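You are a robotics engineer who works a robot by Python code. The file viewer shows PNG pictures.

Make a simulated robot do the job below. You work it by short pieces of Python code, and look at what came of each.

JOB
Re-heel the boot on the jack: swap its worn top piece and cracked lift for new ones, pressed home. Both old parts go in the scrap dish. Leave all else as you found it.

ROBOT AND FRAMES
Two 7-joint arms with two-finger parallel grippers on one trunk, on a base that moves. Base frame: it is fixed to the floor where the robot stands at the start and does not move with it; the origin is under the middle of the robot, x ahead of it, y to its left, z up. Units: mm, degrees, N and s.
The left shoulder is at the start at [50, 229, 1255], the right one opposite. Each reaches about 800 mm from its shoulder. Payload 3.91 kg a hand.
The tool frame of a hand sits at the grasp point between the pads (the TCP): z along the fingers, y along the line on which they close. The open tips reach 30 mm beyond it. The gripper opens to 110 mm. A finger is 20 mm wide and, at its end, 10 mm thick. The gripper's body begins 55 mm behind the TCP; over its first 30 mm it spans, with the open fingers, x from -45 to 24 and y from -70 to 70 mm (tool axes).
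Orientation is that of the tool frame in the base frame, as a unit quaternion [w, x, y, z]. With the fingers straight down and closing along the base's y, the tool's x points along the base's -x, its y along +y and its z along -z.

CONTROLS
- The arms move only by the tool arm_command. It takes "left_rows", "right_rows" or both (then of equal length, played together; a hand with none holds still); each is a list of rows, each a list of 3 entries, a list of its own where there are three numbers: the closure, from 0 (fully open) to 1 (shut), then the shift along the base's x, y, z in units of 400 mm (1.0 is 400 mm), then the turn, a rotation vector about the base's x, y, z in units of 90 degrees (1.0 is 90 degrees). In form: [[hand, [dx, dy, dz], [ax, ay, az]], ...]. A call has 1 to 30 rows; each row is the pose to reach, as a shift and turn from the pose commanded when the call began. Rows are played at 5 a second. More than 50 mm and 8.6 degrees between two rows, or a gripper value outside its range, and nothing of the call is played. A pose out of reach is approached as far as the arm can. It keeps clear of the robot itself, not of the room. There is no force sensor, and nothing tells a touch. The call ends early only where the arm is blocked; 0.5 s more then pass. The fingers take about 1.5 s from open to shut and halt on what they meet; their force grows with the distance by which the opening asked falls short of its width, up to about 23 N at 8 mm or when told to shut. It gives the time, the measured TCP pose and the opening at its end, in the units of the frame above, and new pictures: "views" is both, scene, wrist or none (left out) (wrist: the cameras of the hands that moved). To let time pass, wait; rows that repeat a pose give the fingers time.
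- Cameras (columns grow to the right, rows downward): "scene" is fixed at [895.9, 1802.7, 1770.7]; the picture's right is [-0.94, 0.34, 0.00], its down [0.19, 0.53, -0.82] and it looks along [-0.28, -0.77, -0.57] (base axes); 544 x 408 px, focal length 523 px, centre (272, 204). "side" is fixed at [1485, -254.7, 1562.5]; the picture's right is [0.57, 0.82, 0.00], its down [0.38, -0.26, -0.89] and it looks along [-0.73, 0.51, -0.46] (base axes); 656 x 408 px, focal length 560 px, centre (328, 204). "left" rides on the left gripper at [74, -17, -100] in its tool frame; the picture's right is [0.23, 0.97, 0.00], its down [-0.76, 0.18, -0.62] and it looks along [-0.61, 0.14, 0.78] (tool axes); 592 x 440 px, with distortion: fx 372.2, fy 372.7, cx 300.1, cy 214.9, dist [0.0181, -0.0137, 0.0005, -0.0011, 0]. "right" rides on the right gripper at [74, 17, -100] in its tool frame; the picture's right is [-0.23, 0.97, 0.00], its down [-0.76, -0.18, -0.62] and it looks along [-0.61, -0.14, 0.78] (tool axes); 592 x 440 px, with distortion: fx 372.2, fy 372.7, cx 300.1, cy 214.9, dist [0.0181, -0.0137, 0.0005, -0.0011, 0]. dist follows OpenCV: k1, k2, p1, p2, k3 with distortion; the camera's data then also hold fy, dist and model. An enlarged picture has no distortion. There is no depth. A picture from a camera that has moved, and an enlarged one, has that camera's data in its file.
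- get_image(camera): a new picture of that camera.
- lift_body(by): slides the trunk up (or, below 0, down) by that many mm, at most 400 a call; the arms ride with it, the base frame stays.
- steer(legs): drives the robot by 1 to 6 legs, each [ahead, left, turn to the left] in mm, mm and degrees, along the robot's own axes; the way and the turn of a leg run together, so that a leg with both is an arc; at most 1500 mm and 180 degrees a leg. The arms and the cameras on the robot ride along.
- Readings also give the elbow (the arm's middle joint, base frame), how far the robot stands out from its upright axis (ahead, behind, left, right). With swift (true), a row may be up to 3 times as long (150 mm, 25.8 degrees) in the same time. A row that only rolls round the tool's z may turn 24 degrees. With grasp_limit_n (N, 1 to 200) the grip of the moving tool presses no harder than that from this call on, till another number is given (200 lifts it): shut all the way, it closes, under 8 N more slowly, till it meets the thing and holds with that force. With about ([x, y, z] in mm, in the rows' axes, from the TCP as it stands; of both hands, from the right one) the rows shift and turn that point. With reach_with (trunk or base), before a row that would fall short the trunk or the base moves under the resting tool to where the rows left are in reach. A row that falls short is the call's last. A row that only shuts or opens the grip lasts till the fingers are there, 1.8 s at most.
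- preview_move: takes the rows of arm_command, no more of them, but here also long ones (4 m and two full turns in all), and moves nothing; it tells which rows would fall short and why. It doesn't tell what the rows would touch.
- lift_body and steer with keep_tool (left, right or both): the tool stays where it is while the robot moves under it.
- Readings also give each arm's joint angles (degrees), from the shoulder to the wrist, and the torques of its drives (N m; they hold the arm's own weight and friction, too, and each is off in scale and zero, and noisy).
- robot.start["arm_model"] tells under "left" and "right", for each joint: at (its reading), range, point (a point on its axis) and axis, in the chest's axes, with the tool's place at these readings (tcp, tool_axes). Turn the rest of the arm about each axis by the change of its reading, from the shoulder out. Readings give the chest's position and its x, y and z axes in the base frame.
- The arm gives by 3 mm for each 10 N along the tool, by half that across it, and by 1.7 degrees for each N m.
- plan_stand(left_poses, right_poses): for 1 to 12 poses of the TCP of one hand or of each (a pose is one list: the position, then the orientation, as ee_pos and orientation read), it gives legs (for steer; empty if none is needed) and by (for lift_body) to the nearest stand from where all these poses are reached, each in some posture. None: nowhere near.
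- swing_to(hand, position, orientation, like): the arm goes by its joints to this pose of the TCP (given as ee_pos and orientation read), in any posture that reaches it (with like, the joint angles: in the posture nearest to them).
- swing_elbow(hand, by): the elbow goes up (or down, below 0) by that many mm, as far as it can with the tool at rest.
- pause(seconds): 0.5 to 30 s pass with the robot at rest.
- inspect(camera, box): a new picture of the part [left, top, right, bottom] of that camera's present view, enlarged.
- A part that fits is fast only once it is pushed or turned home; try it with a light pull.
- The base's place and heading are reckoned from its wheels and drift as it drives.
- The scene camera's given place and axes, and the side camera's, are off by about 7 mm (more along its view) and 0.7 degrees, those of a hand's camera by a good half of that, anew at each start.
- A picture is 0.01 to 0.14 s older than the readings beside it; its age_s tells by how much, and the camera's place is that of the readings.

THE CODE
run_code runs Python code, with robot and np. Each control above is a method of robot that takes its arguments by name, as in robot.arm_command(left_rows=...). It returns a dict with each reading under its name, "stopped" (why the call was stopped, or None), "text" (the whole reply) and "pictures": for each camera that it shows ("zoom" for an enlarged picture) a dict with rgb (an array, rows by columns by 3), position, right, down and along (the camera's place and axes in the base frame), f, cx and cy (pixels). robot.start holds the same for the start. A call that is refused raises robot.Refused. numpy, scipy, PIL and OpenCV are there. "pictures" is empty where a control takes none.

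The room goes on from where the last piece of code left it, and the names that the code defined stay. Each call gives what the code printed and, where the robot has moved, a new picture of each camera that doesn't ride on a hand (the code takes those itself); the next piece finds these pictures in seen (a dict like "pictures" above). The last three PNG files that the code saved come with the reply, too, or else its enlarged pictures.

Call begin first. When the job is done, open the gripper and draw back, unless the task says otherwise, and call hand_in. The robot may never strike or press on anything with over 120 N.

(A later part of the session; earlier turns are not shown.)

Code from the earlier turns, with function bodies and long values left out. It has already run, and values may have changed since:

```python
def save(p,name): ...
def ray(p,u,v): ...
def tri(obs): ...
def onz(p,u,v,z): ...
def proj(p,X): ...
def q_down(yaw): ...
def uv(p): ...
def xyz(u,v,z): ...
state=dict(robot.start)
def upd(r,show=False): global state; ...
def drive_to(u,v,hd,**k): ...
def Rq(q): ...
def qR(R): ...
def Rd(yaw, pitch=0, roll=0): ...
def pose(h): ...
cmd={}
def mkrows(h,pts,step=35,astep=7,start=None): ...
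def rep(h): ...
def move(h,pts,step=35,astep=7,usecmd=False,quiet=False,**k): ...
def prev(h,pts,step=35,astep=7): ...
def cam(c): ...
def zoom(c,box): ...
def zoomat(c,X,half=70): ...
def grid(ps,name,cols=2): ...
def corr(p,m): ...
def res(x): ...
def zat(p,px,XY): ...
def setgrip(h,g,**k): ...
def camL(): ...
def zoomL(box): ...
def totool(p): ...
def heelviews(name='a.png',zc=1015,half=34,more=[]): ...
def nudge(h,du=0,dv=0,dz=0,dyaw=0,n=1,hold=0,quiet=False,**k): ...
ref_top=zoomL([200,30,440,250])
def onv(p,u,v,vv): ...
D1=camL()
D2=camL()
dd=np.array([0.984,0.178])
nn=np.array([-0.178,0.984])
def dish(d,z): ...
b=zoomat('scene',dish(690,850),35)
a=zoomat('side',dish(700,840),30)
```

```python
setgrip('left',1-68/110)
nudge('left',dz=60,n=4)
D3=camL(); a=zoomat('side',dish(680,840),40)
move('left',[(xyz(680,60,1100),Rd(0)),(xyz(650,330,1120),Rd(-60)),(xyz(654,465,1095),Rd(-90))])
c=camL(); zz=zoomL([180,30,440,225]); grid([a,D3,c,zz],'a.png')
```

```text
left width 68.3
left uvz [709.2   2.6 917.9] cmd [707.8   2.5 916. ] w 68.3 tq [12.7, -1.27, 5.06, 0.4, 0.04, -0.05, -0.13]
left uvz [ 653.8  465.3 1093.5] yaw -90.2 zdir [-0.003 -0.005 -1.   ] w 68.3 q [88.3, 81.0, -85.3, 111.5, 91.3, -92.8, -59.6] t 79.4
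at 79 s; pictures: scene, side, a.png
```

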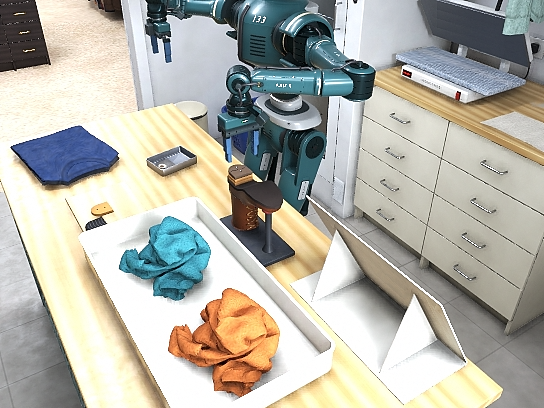

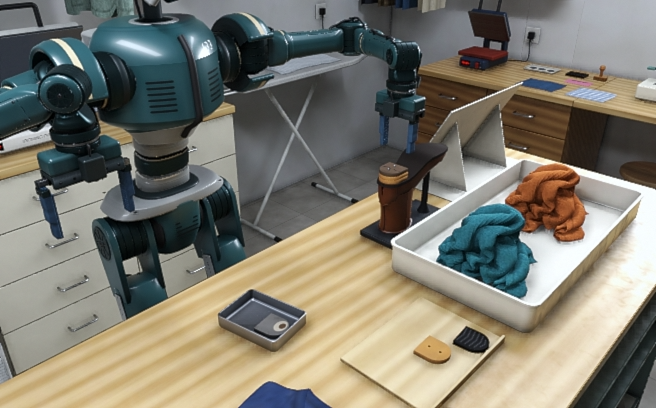

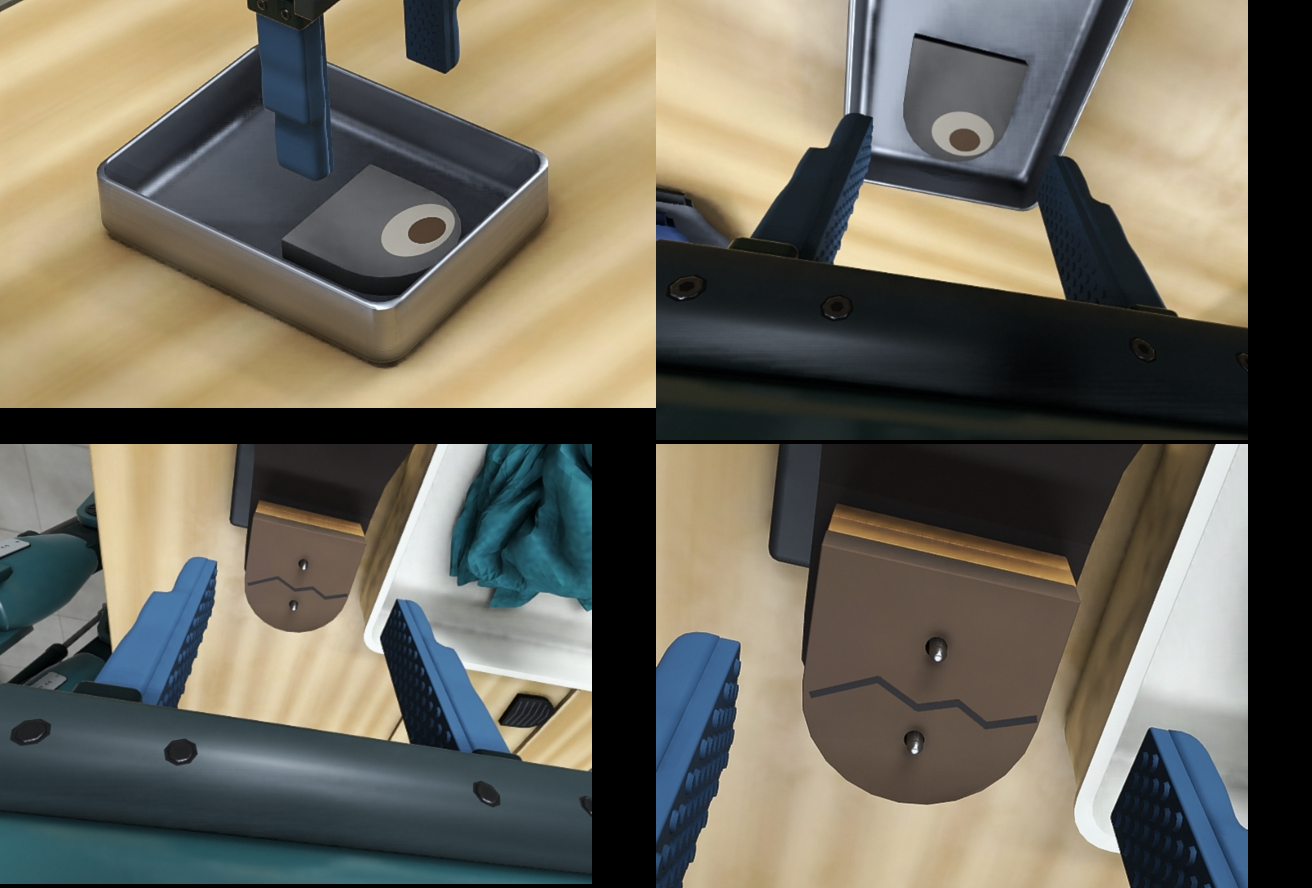

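```python
def pair(p,a,b,w=56.0,z0=1017):
    # two corners of a level edge of known length -> their uvz
    A=onz(p,*a,z0);B=onz(p,*b,z0);o=np.array(p['position']);k=w/np.linalg.norm(A-B)
    A=o+(A-o)*k;B=o+(B-o)*k;d=uv(B-A)
    return uv((A+B)/2).round(2),round(float(np.degrees(np.arctan2(d[1],d[0]))),2)
print(pair(zz,(822-656,545-444),(1080-656,602-444)))
for z in (1015,1017.5):
  print([uv(onz(zz,a[0]-656,a[1]-444,z)).round(1) for a in [(822,545),(1080,602),(936,648),(914,740),(925,804),(803,690)]])
move('left',[(xyz(654,452,1060),Rd(-90))],step=12)
zz2=zoomL([200,30,440,210]); save(zz2,'a.png')
```

```text
(array([ 653.93,  476.43, 1015.04]), 0.31)
[array([ 625.9,  476.3, 1015. ]), array([ 681.9,  476.6, 1015. ]), array([ 654. ,  459.4, 1015. ]), array([ 654.2,  435.2, 1015. ]), array([ 660.8,  417.5, 1015. ]), array([ 626.4,  442.4, 1015. ])]
[array([ 626.1,  477.1, 1017.5]), array([ 681.3,  477.4, 1017.5]), array([ 653.8,  460.5, 1017.5]), array([ 653.9,  436.6, 1017.5]), array([ 660.5,  419.2, 1017.5]), array([ 626.5,  443.8, 1017.5])]
left uvz [ 654.8  452.4 1060.3] yaw -90.1 zdir [ 0.     0.003 -1.   ] w 68.3 q [84.3, 79.6, -87.3, 113.2, 87.7, -87.8, -56.4] t 80.6
at 81 s; pictures: scene, side, a.png
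```

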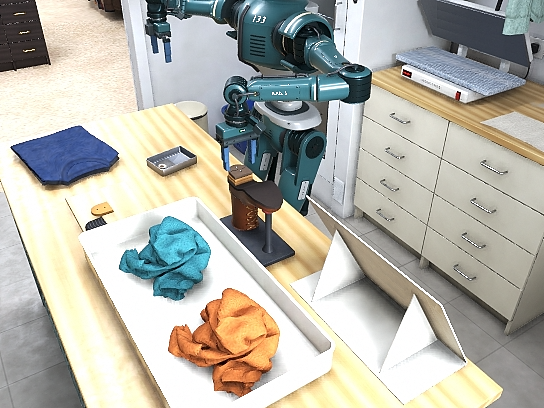

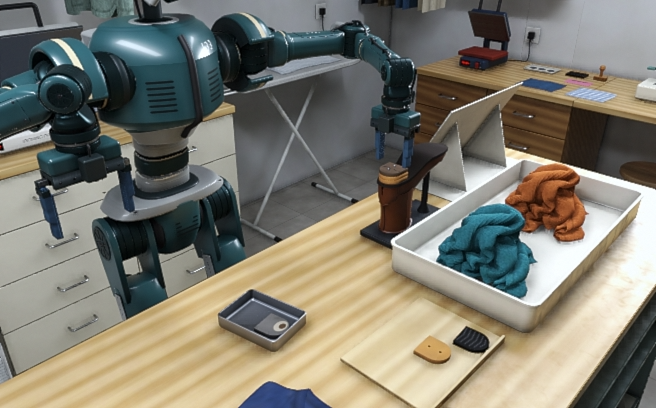

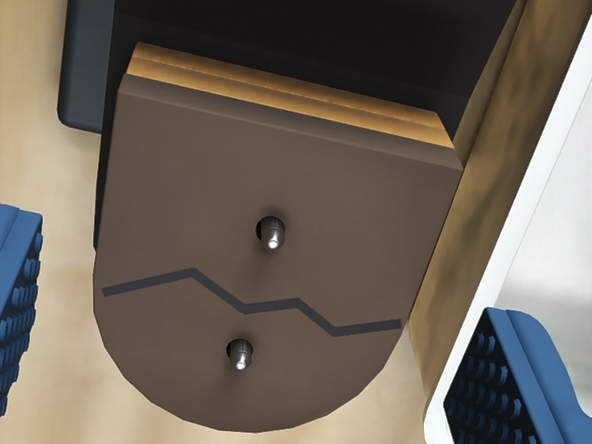

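```python
def pairT(p,a,b,w=56.0):
    q=totool(p);A=onz(q,*a,25);B=onz(q,*b,25);o=q['position'];k=w/np.linalg.norm(A-B)
    A=o+(A-o)*k;B=o+(B-o)*k;d=B-A
    return ((A+B)/2).round(2),round(float(np.degrees(np.arctan2(d[0],d[1]))),2)
print(pair(zz2,(118,91),(463,169)),pairT(zz2,(118,91),(463,169)))
print('held top',pairT(D2,(241,82),(399,119)))
move('left',[(xyz(653.8,451,1040),Rd(-89.8))],step=8)
zz3=zoomL([200,30,440,250]); a=zoomat('side',xyz(670,452,1008),16); b=zoomat('scene',xyz(675,460,1012),16)
grid([ref_top,zz3,a,b],'a.png')
```

```text
(array([ 654.97,  477.42, 1016.46]), 0.26) (array([24.86,  0.11, 43.91]), 0.37)
held top (array([27.05, -3.07, 26.95]), -0.3)
left uvz [ 652.7  450.  1040. ] yaw -89.7 zdir [ 0.     0.003 -1.   ] w 68.3 q [81.9, 79.4, -88.5, 113.3, 85.9, -84.8, -55.4] t 81.7
at 82 s; pictures: scene, side, a.png
```

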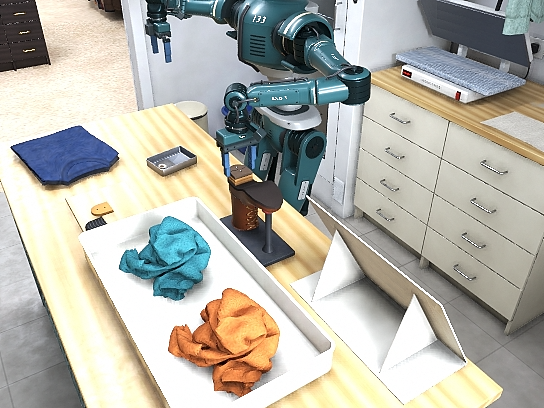

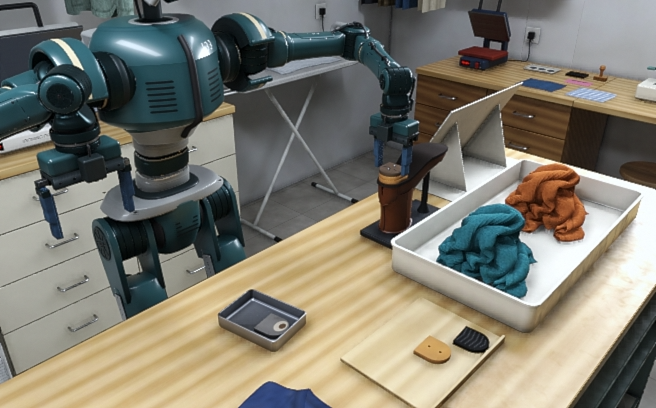

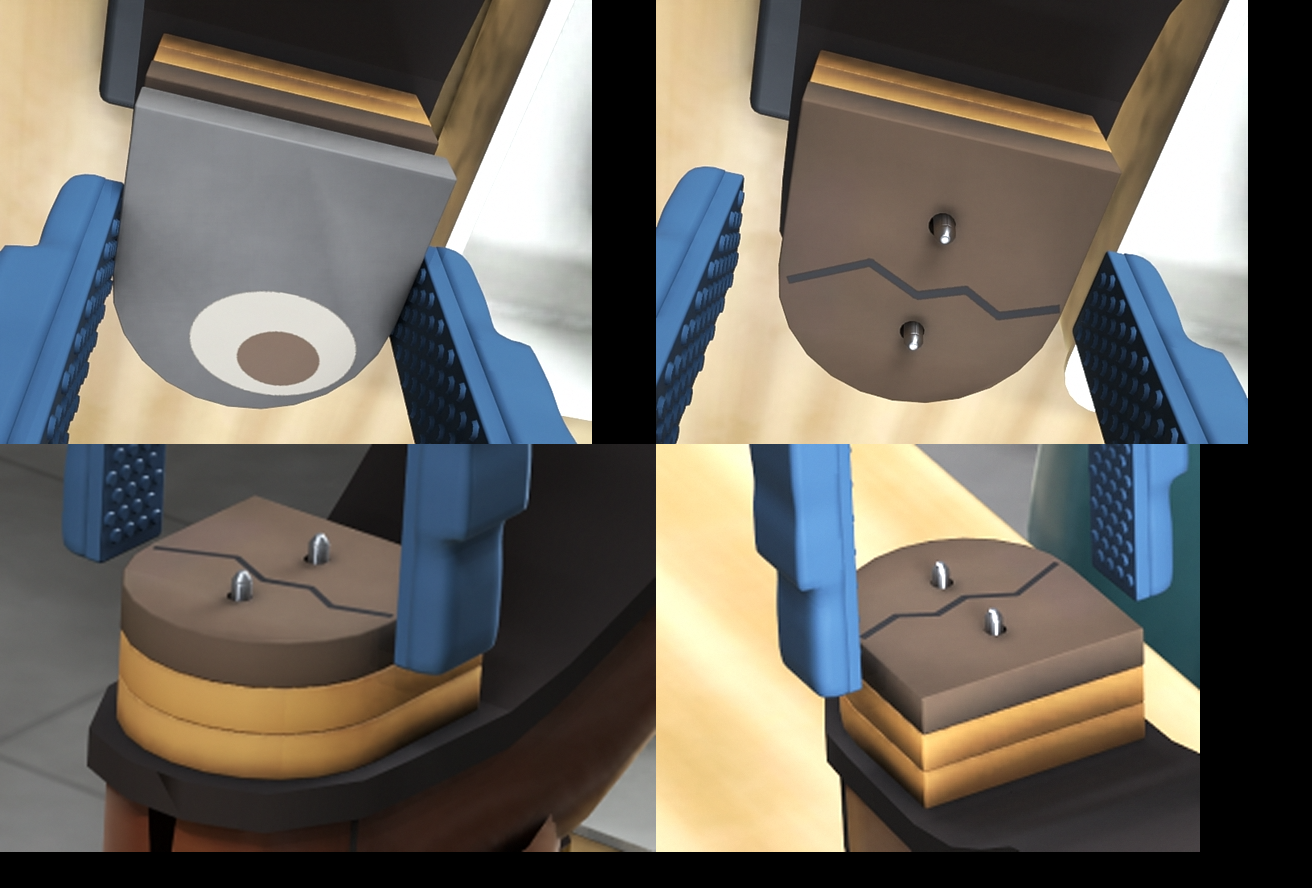

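```python
print(pairT(ref_top,(135,107),(456,180)),pairT(zz3,(145,101),(464,173)))
nudge('left',du=1.2)
setgrip('left',1.0); print(state['left_joint torques'])
ref_lift0=zoomL([200,30,440,250]); ref_lift_cmd=cmd['left']; ref_lift_meas=pose('left')
nudge('left',dz=6,n=4)
ref_lift1=zoomL([200,30,440,250])
a=zoomat('side',xyz(665,452,1008),18); b=zoomat('scene',xyz(670,460,1012),18)
grid([ref_lift0,ref_lift1,a,b],'a.png')
```

```text
(array([27.15, -0.56, 22.19]), -0.04) (array([28.33,  1.76, 25.55]), 0.15)
left uvz [ 652.9  450.1 1039.8] cmd [ 655.  451. 1040.] w 68.3 tq [7.21, 1.69, 5.6, 0.09, -0.03, -0.03, -0.11]
left width 55.0
[6.53, 2.82, 4.84, 0.34, 0.06, -0.58, -0.06]
left uvz [ 653.8  450.2 1046.6] cmd [ 655.  451. 1046.] w 55.0 tq [7.48, 3.37, 5.46, 0.22, -0.02, -0.69, -0.06]
at 84 s; pictures: scene, side, a.png
```

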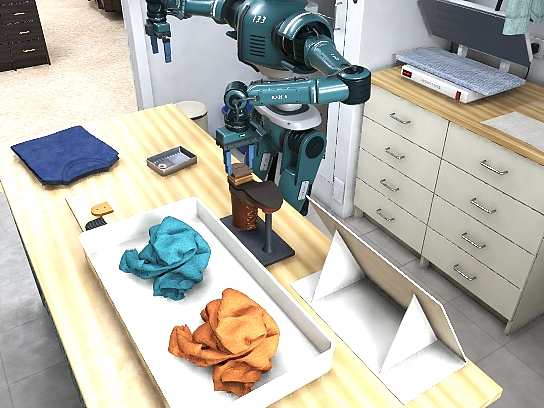

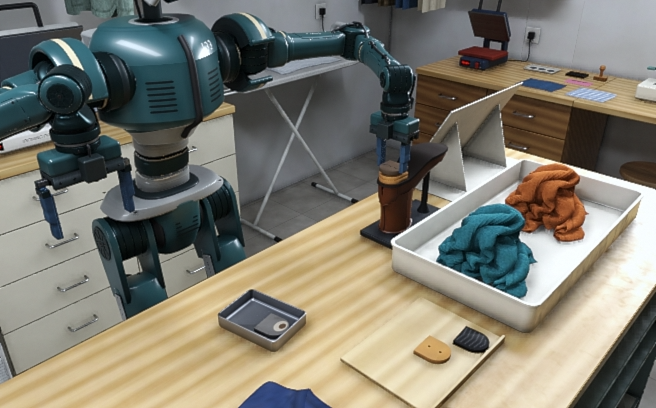

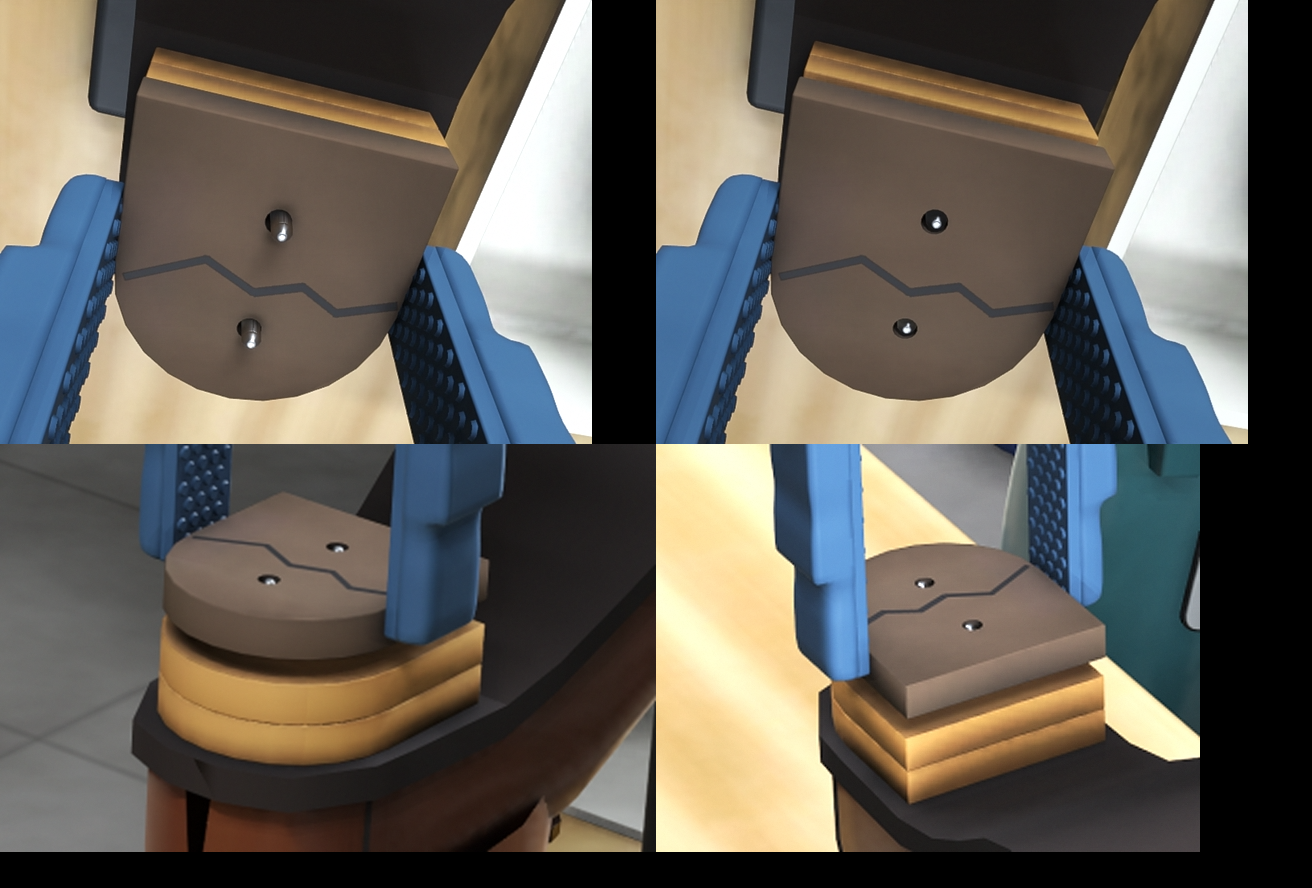

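```python
refs=[]
for dz,du in ((6,0.5),(6,0),(5,0)):
    nudge('left',dz=dz,du=du,n=3)
    refs.append((zoomL([200,30,440,250]),zoomat('side',xyz(660,452,1015),18),zoomat('scene',xyz(665,460,1020),18),pose('left'),cmd['left']))
grid([refs[1][0],refs[2][0],refs[2][1],refs[2][2]],'a.png')
```

```text
left uvz [ 653.6  448.8 1053. ] cmd [ 655.5  451.  1052. ] w 55.0 tq [7.42, 2.3, 5.7, 0.14, -0.04, -0.01, -0.07]
left uvz [ 654.8  448.9 1058.1] cmd [ 655.5  451.  1058. ] w 55.0 tq [7.86, 1.24, 5.85, -0.13, 0.04, -0.12, -0.09]
left uvz [ 653.9  449.3 1063.3] cmd [ 655.5  451.  1063. ] w 55.0 tq [7.7, 1.93, 5.68, 0.16, 0.01, -0.07, -0.1]
at 87 s; pictures: scene, side, a.png
```

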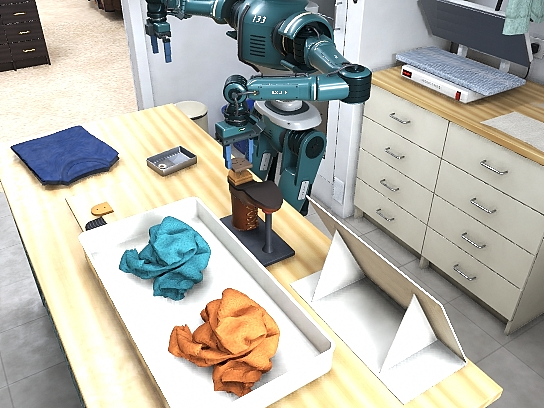

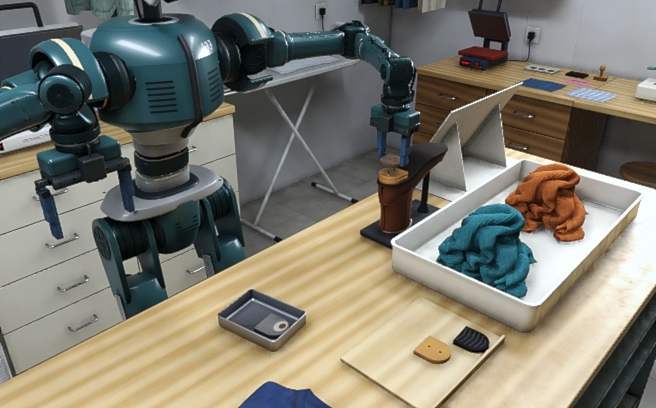

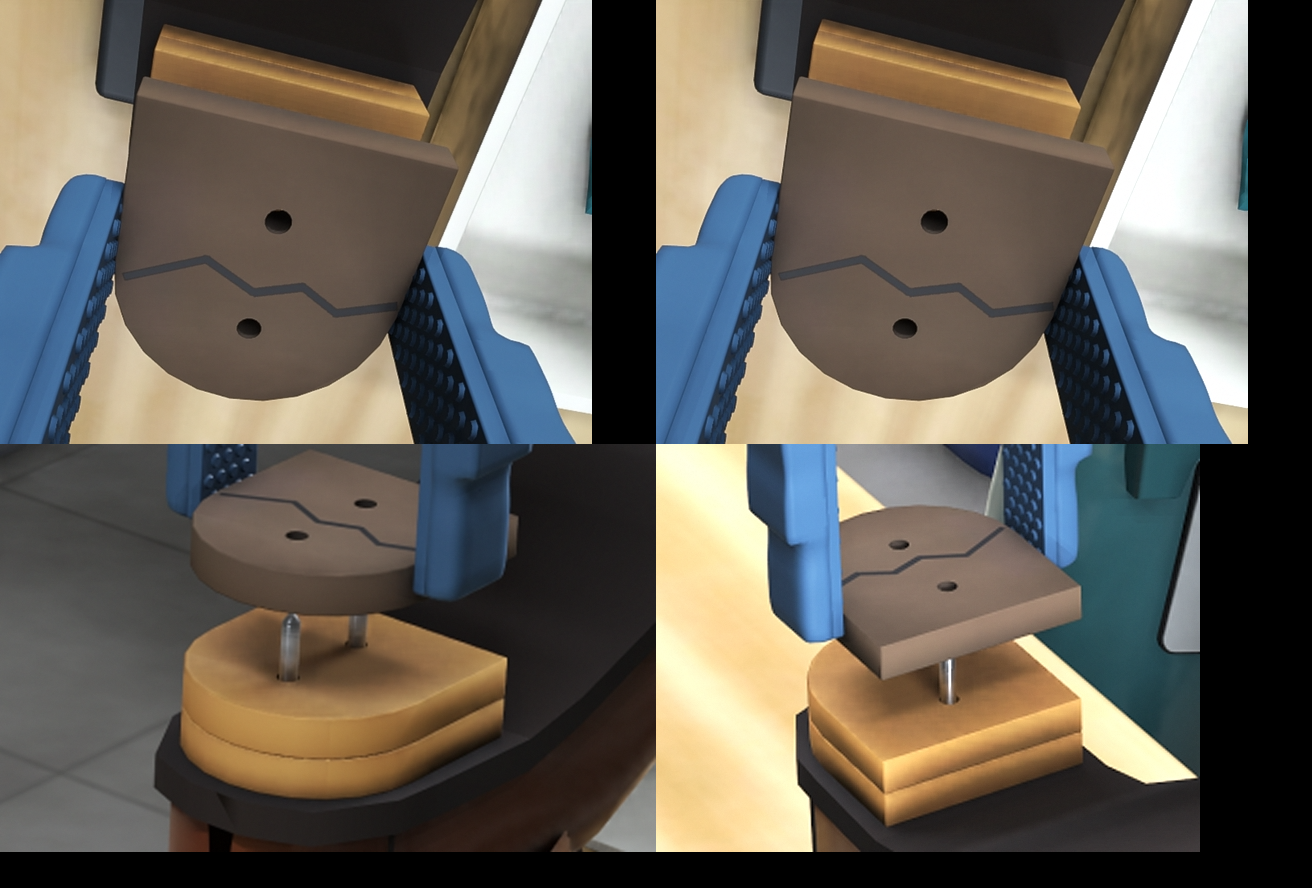

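```python
nudge('left',dz=40,n=3)
move('left',[(xyz(650,330,1110),Rd(-60)),(xyz(650,100,1050),Rd(0)),(dish(633,920),Rd(10.2))])
move('left',[(dish(633,872),Rd(10.2))],step=12)
a=zoomat('side',dish(660,845),45); grid([a,camL()],'a.png')
```

```text
left uvz [ 655.1  450.4 1104.1] cmd [ 655.5  451.  1103. ] w 55.0 tq [7.08, 0.72, 5.58, 0.0, -0.11, -0.01, -0.05]
left uvz [645.5  -9.7 918.3] yaw 10.3 zdir [ 0.008 -0.002 -1.   ] w 55.0 q [70.5, 1.0, -98.2, 85.1, 70.7, -80.2, 97.4] t 92.3
left uvz [643.5  -8.3 874.1] yaw 10.4 zdir [-0.002 -0.002 -1.   ] w 55.0 q [67.2, -0.1, -101.4, 80.3, 69.0, -75.7, 95.6] t 93.6
at 94 s; pictures: scene, side, a.png
```

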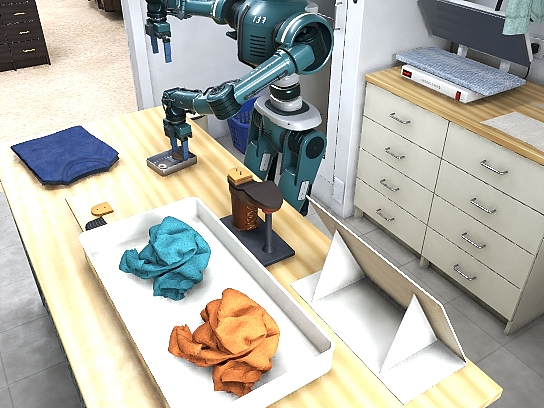

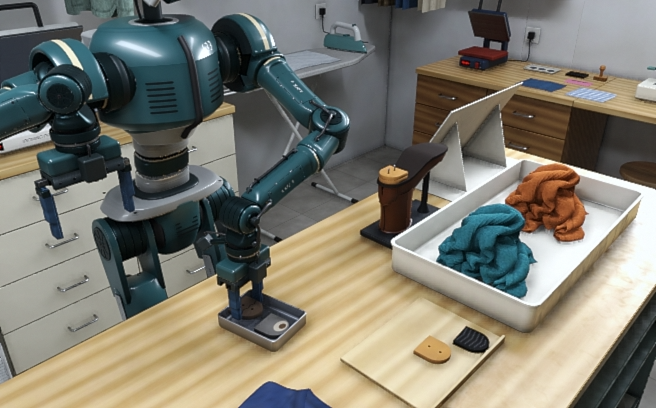

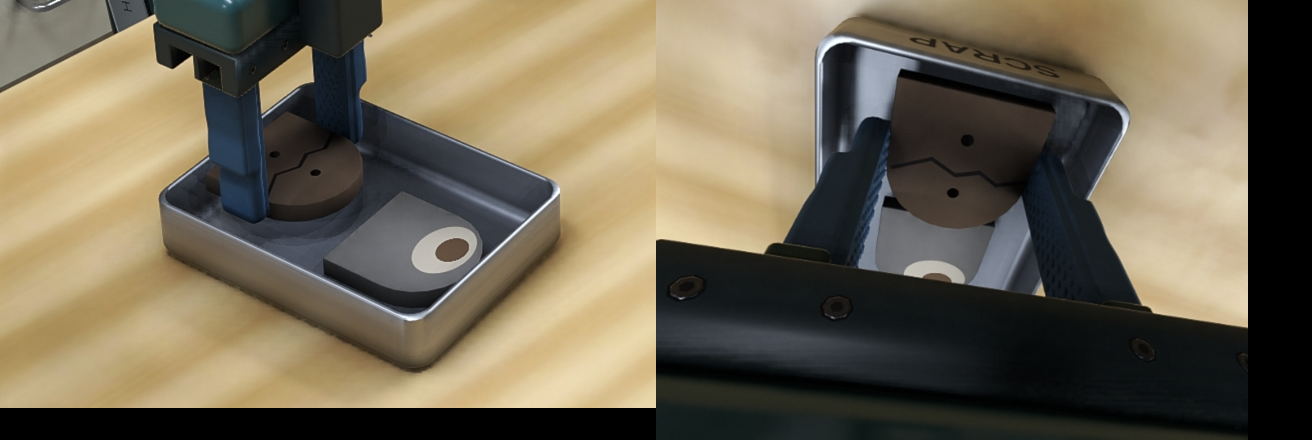

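```python
nudge('left',du=3,dv=0.5,dz=-8,n=2)
nudge('left',dz=-7,n=3)
setgrip('left',1-68/110)
nudge('left',dz=70,n=4)
a=zoomat('side',dish(670,840),40); grid([a,camL()],'a.png')
for pit in (30,40,50):
    print(pit); prev('left',[(xyz(800,120,980),Rd(0,pit/2)),(xyz(990,165,900),Rd(0,pit)),(xyz(1027-30*np.sin(np.radians(pit)),232,862),None)])
```

```text
left uvz [646.1  -8.8 864.8] cmd [647.9  -8.4 864. ] w 55.0 tq [11.31, -2.49, 4.89, 1.63, -0.08, 0.01, -0.06]
left uvz [647.   -7.5 858. ] cmd [647.9  -8.4 857. ] w 55.0 tq [11.21, -2.51, 4.95, 1.5, -0.1, 0.06, -0.05]
left width 68.3
left uvz [648.6  -8.1 928.6] cmd [647.9  -8.4 927. ] w 68.3 tq [12.12, -1.07, 5.38, 1.49, 0.04, -0.1, -0.05]
30
left hand would fall short: row 13, 14, 15, 16 (row 13: the arm is stretched; short by 19.0 mm and 1.0 degrees; the last pose is in reach with the trunk moved by -150.0 mm; with reach_with the robot looks for a place from which the rows are in reach)
40
left hand would fall short: row 15, 16 (row 15: the arm is stretched; short by 26.0 mm and 0.0 degrees; the last pose is in reach with the trunk moved by -50.0 mm; with reach_with the robot looks for a place from which the rows are in reach)
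50
every row is in reach
at 97 s; pictures: scene, side, a.png
```

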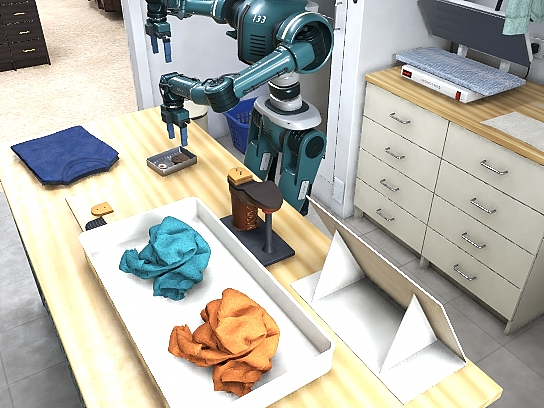

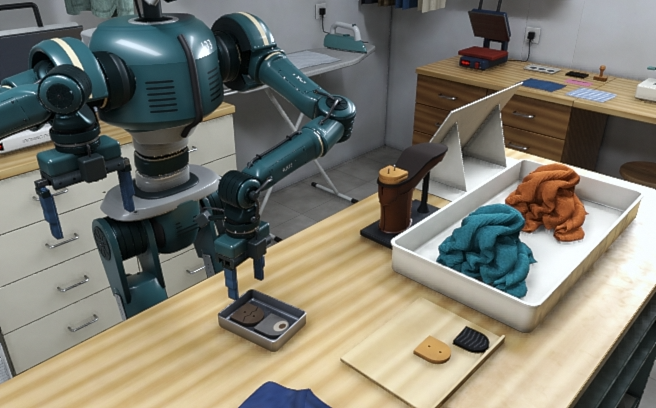

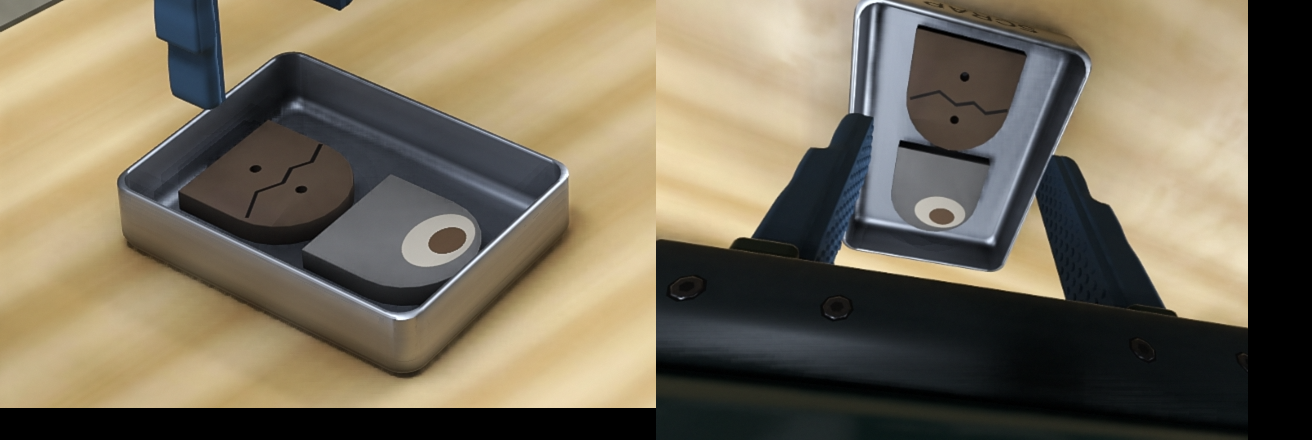

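```python
print(uv(np.array(state['left_elbow'])),state['chest position'])
move('left',[(xyz(700,60,1000),Rd(0,10)),(xyz(880,170,980),Rd(0,20))])
print(uv(np.array(state['left_elbow'])),state['chest position'])
N1=camL()
move('left',[(xyz(950,190,940),Rd(0,35))])
print(uv(np.array(state['left_elbow'])),state['chest position'])
N2=camL(); grid([N1,N2],'a.png')
```

```text
[ 611.235  286.91  1173.5  ] [246.9, 126.2, 1269.4]
left uvz [879.2 168.8 980.4] yaw -0.0 zdir [ 0.339  0.005 -0.941] w 68.3 q [82.1, 19.4, -97.6, 69.4, 69.6, -66.1, 56.1] t 99.9
[ 614.104  384.406 1225.6  ] [246.7, 124.1, 1267.5]
left uvz [949.1 190.4 939.8] yaw 0.0 zdir [ 0.57  -0.001 -0.822] w 68.3 q [75.8, 15.4, -98.5, 54.5, 55.9, -48.4, 56.1] t 101.0
[ 609.938  363.719 1189.9  ] [246.9, 124.1, 1267.4]
at 101 s; pictures: scene, side, a.png
```

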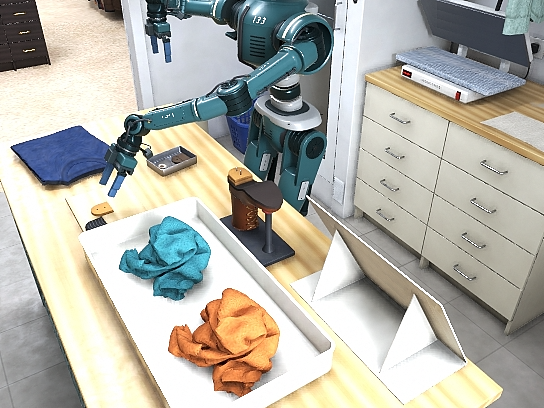

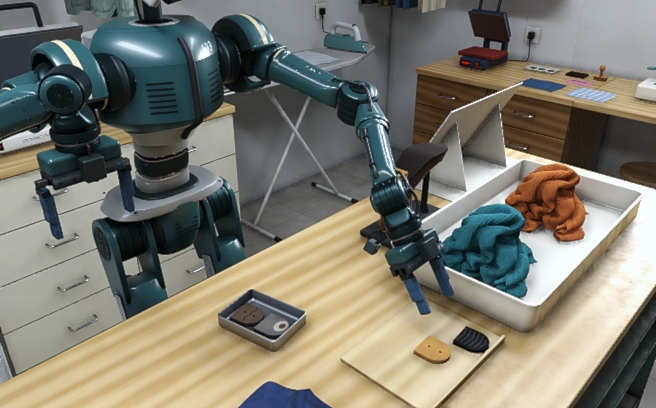

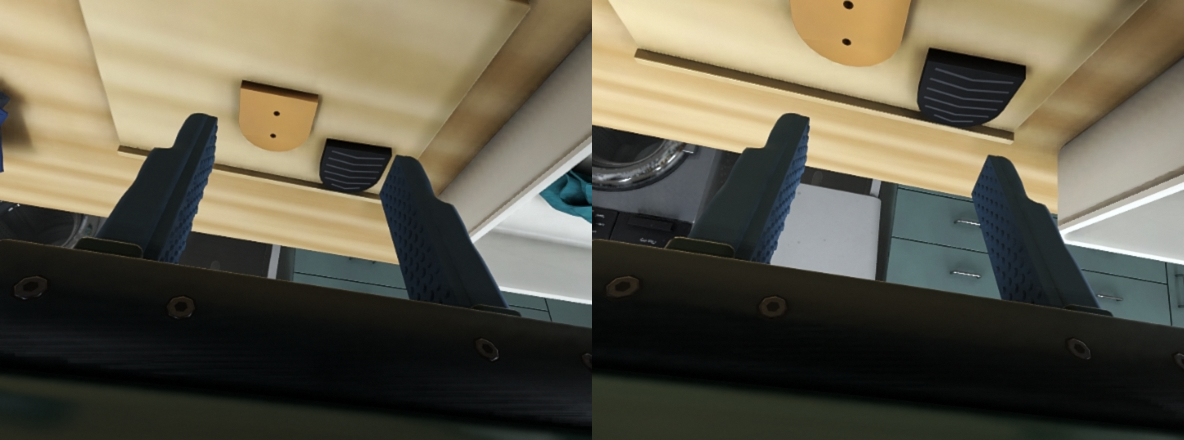

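```python
print(uv(tri([(N1,277,113),(N2,256,5)])[0]),uv(tri([(N1,273,135),(N2,254,42)])[0]))
print(uv(tri([(N1,326,145),(N2,334,61)])[0]),uv(tri([(N1,391,156),(N2,433,80)])[0]))
r=upd(robot.lift_body(by=-60,keep_tool='left')); print(r['text']); print(uv(np.array(state['left_elbow'])))
move('left',[(xyz(930,175,905),Rd(0,32))]); print(uv(np.array(state['left_elbow'])))
N3=camL(); N3z=zoomL([200,30,500,255]); grid([N3,N3z],'a.png')
```

```text
[965.012 159.464 847.055] [987.093 160.04  847.515]
[971.835 198.169 860.654] [986.04  255.153 844.983]
clock: 102.6
left_ee_pos: [887.2, 386.9, 940.2]
left_orientation: [0.298, -0.102, 0.949, 0.031]
left_width: 68.3
left_joint angles: [81.7, 18.4, -97.8, 61.2, 59.1, -54.0, 56.0]
left_joint torques: [15.12, 0.07, 4.86, -0.21, -0.47, 0.42, -0.04]
left_elbow: [525.5, 499.2, 1165.4]
right_ee_pos: [618.2, -121.4, 1091.5]
right_orientation: [0.001, -0.104, 0.995, 0.003]
right_width: 110.0
right_joint angles: [53.1, 77.4, -33.6, 131.9, -81.9, 109.7, -127.7]
right_joint torques: [5.32, 5.32, 5.58, -0.6, 0.02, 0.06, 0.08]
right_elbow: [477.2, -367.9, 1176.9]
trunk travel left (down, up): [-430.0, 73.0]
robot x, y, heading: [248.4, 127.3, 12.2]
stands out: [706.0, 295.0, 375.0, 598.0]
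chest position: [247.0, 123.9, 1209.8]
chest axes: [[0.9774, 0.2113, 0.0], [-0.2113, 0.9774, 0.0], [0.0, 0.0, 1.0]]
[ 619.125  376.875 1165.4  ]
left uvz [931.3 175.5 903.9] yaw 0.0 zdir [ 0.535  0.001 -0.845] w 68.3 q [78.4, 16.8, -98.3, 61.6, 57.1, -54.3, 58.9] t 103.4
[ 612.817  368.519 1145.3  ]
at 103 s; pictures: scene, side, a.png
```

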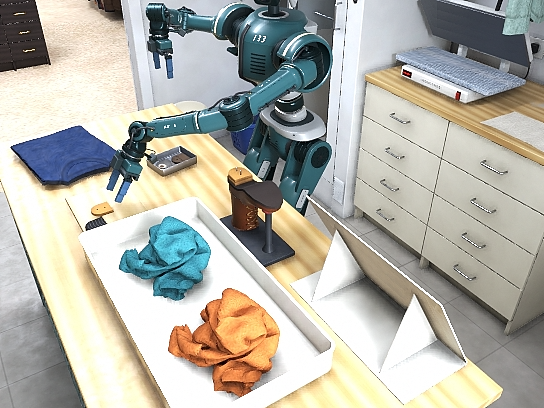

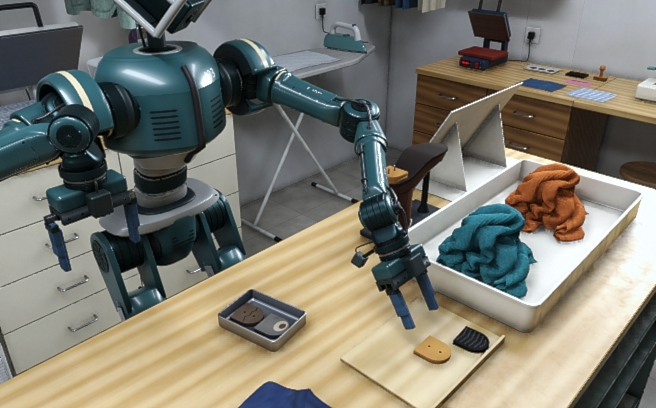

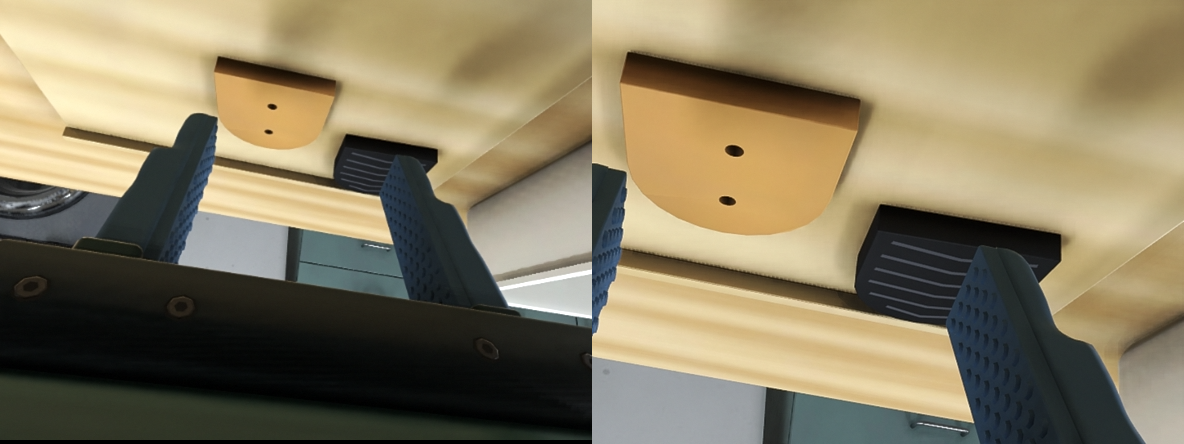

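```python
def pair2(p,a,b,w=56.0,z0=839):
    m,ang=pair(p,a,b,w,z0); return m,round(ang-90,2)
print('lift top',pair2(N3z,(29,84),(266,131)),'bottom',pair2(N3z,(36,52),(269,100)))
print('top top',pair2(N3z,(287,230),(470,259)),'bottom',pair2(N3z,(289,205),(469,235)))
print('N1',pair2(N1,(240,88),(318,101)),pair2(N1,(326,145),(391,156)),'N2',pair2(N2,(334,61),(433,80)))
print(uv(tri([(N1,277,113),(N2,256,5),(N3z,142,151)])[0]),uv(tri([(N1,273,135),(N2,254,42),(N3z,135,201)])[0]))
for z in (838,840,842): print([uv(onz(N3z,*a,z)).round(1) for a in [(29,84),(266,131),(142,151),(135,201),(287,230),(470,259)]])
```

```text
lift top (array([959.08, 159.39, 836.26]), 2.53) bottom (array([958.85, 159.28, 827.33]), 2.26)
top top (array([998.73, 234.06, 834.93]), 5.35) bottom (array([998.74, 233.91, 826.55]), 4.71)
N1 (array([957.18, 158.71, 836.06]), 3.92) (array([997.62, 232.71, 834.75]), 2.8) N2 (array([995.88, 231.05, 838.41]), 3.97)
[971.875 159.414 839.757] [994.978 160.106 840.165]
[array([958.1, 131.8, 838. ]), array([955.6, 186.9, 838. ]), array([973.8, 159.7, 838. ]), array([997.8, 160.6, 838. ]), array([996.3, 204.8, 838. ]), array([991.2, 259.1, 838. ])]
[array([955.5, 132.3, 840. ]), array([953.1, 186.4, 840. ]), array([971. , 159.6, 840. ]), array([994.5, 160.5, 840. ]), array([993., 204., 840.]), array([988. , 257.2, 840. ])]
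[array([952.9, 132.7, 842. ]), array([950.6, 185.8, 842. ]), array([968.1, 159.6, 842. ]), array([991.2, 160.4, 842. ]), array([989.8, 203.1, 842. ]), array([984.9, 255.4, 842. ])]
at 103 s; pictures: none, as the robot has not moved
```

```python
r=upd(robot.lift_body(by=-40,keep_tool='left')); print(r['stopped'],state['chest position'])
prev('left',[(xyz(972,160,885),Rd(2.5,25)),(xyz(972,160,861),None)])
prev('left',[(xyz(1010,234,885),Rd(4,30)),(xyz(1010,234,861),None)])
move('left',[(xyz(972,160,882),Rd(2.5,25))],step=15); print(uv(np.array(state['left_elbow'])))
N4z=zoomL([180,30,460,240]); a=zoomat('side',xyz(990,180,845),35); grid([N4z,a],'a.png')
```

```text
None [247.5, 125.1, 1170.6]
every row is in reach
left hand would fall short: row 4 (row 4: the arm is stretched; short by 23.0 mm and 0.0 degrees; the last pose is in reach with the trunk moved by -50.0 mm; with reach_with the robot looks for a place from which the rows are in reach)
left uvz [970.2 159.6 880.6] yaw 2.3 zdir [ 0.42   0.013 -0.907] w 68.3 q [79.1, 0.4, -92.4, 28.6, 72.2, -58.4, 36.5] t 106.1
[ 620.801  281.466 1113.6  ]
at 106 s; pictures: scene, side, a.png
```

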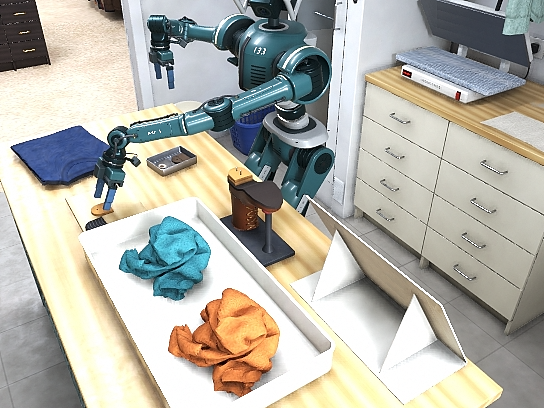

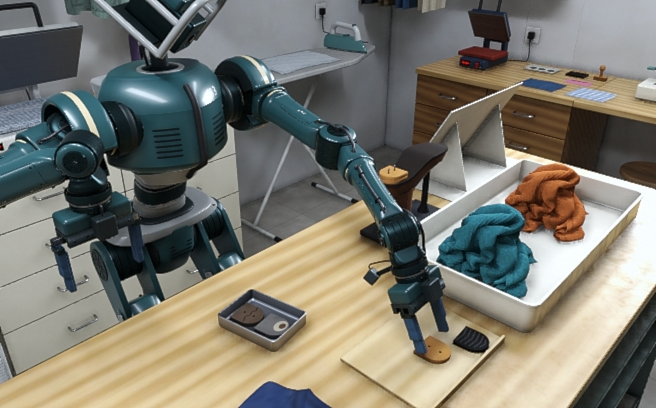

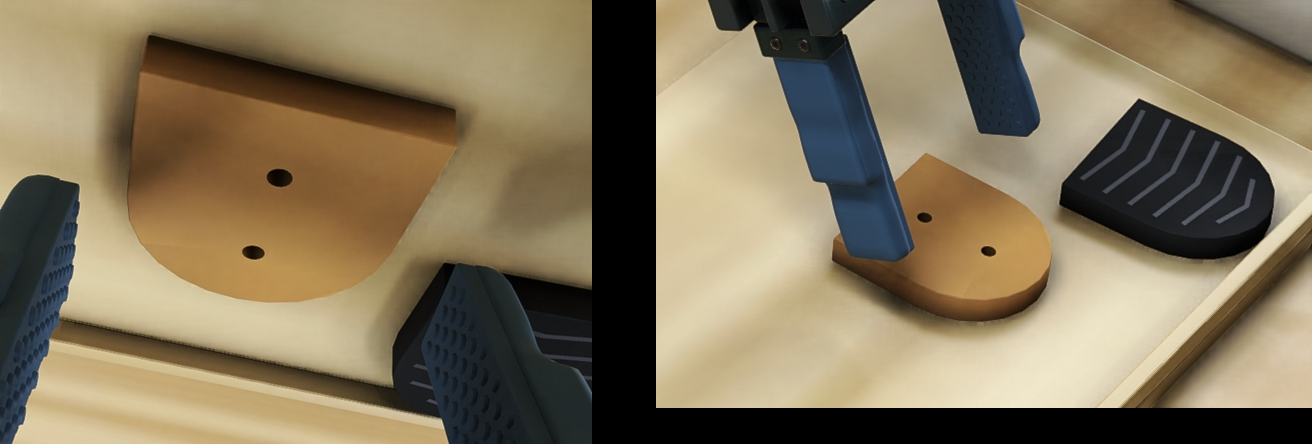

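```python
print('top',pair2(N4z,(140,70),(456,147)),'bottom',pair2(N4z,(149,35),(456,110)))
t,R=pose('left')
for x in (10,-10):
    for y in (-34,34): print(x,y,uv(t+R.apply([x,y,30])).round(1))
```

```text
top (array([957.51, 158.56, 835.65]), 1.88) bottom (array([957.55, 158.66, 826.76]), 2.3)
10 -34 [975.2 125.6 849.3]
10 34 [972.4 193.5 849. ]
-10 -34 [993.3 126.4 857.7]
-10 34 [990.5 194.3 857.4]
at 106 s; pictures: none, as the robot has not moved
```

```python
nudge('left',du=3,dv=-0.5,dz=-12,n=3)
nudge('left',dz=-6,n=2)
t,R=pose('left'); print([uv(t+R.apply([10,y,30])).round(1) for y in (-34,34)])
a=zoomat('side',xyz(985,165,840),22); grid([zoomL([160,30,480,270]),a],'a.png')
```

```text
left uvz [973.9 159.2 870.1] cmd [975.  159.5 870. ] w 68.3 tq [16.26, -0.38, 1.74, -0.13, -0.27, 0.42, -0.06]
left uvz [973.9 159.2 865.1] cmd [975.  159.5 864. ] w 68.3 tq [16.51, -0.6, 1.59, 0.26, -0.3, 0.44, -0.03]
[array([978.8, 125.3, 833.7]), array([976.2, 193.3, 833.7])]
at 108 s; pictures: scene, side, a.png
```

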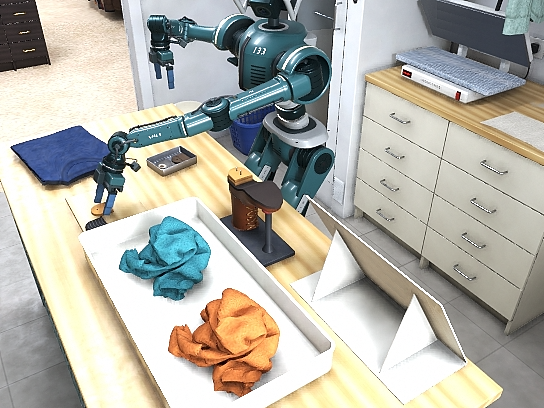

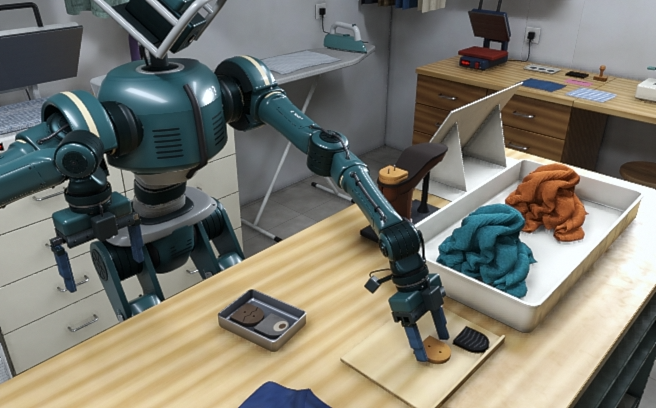

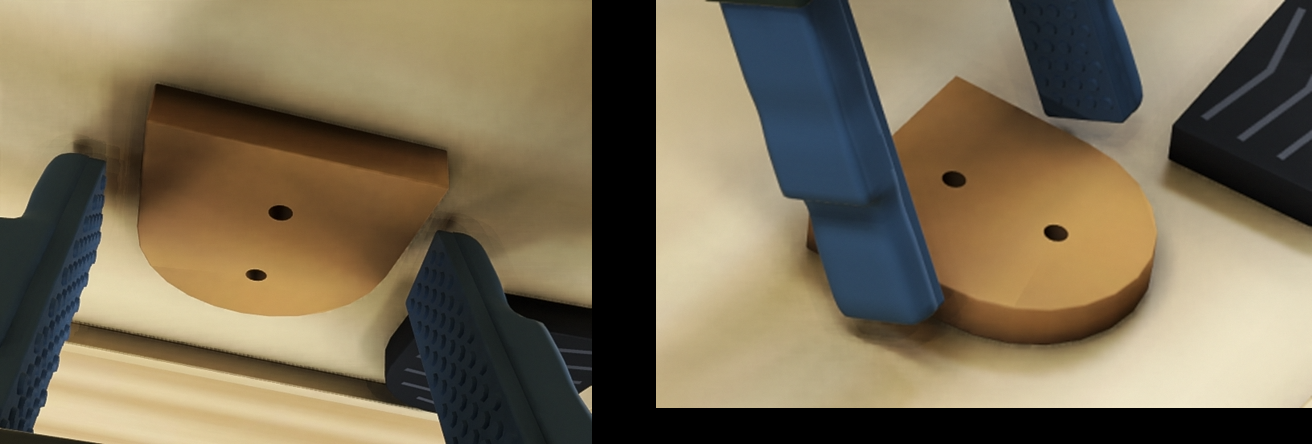

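```python
nudge('left',dz=-3.5,n=2)
a=zoomat('side',xyz(985,165,840),22)
setgrip('left',1.0); g0=zoomL([160,30,480,270]); pick_pose=pose('left'); print(state['left_joint torques'])
nudge('left',du=-6,dz=20,n=4)
g1=zoomL([160,30,480,270]); b=zoomat('side',xyz(985,165,850),30)
grid([a,g0,b,g1],'a.png')
```

```text
left uvz [974.3 157.6 860.3] cmd [975.  159.5 860.5] w 68.3 tq [16.04, -0.27, 1.25, 0.13, -0.21, 0.4, -0.08]
left width 55.2
[17.04, 0.01, 1.17, 0.45, -0.29, 0.29, -0.04]
left uvz [967.7 159.1 880.7] cmd [969.  159.5 880.5] w 55.2 tq [17.08, -0.49, 2.86, 0.23, -0.26, 0.26, -0.1]
at 111 s; pictures: scene, side, a.png
```

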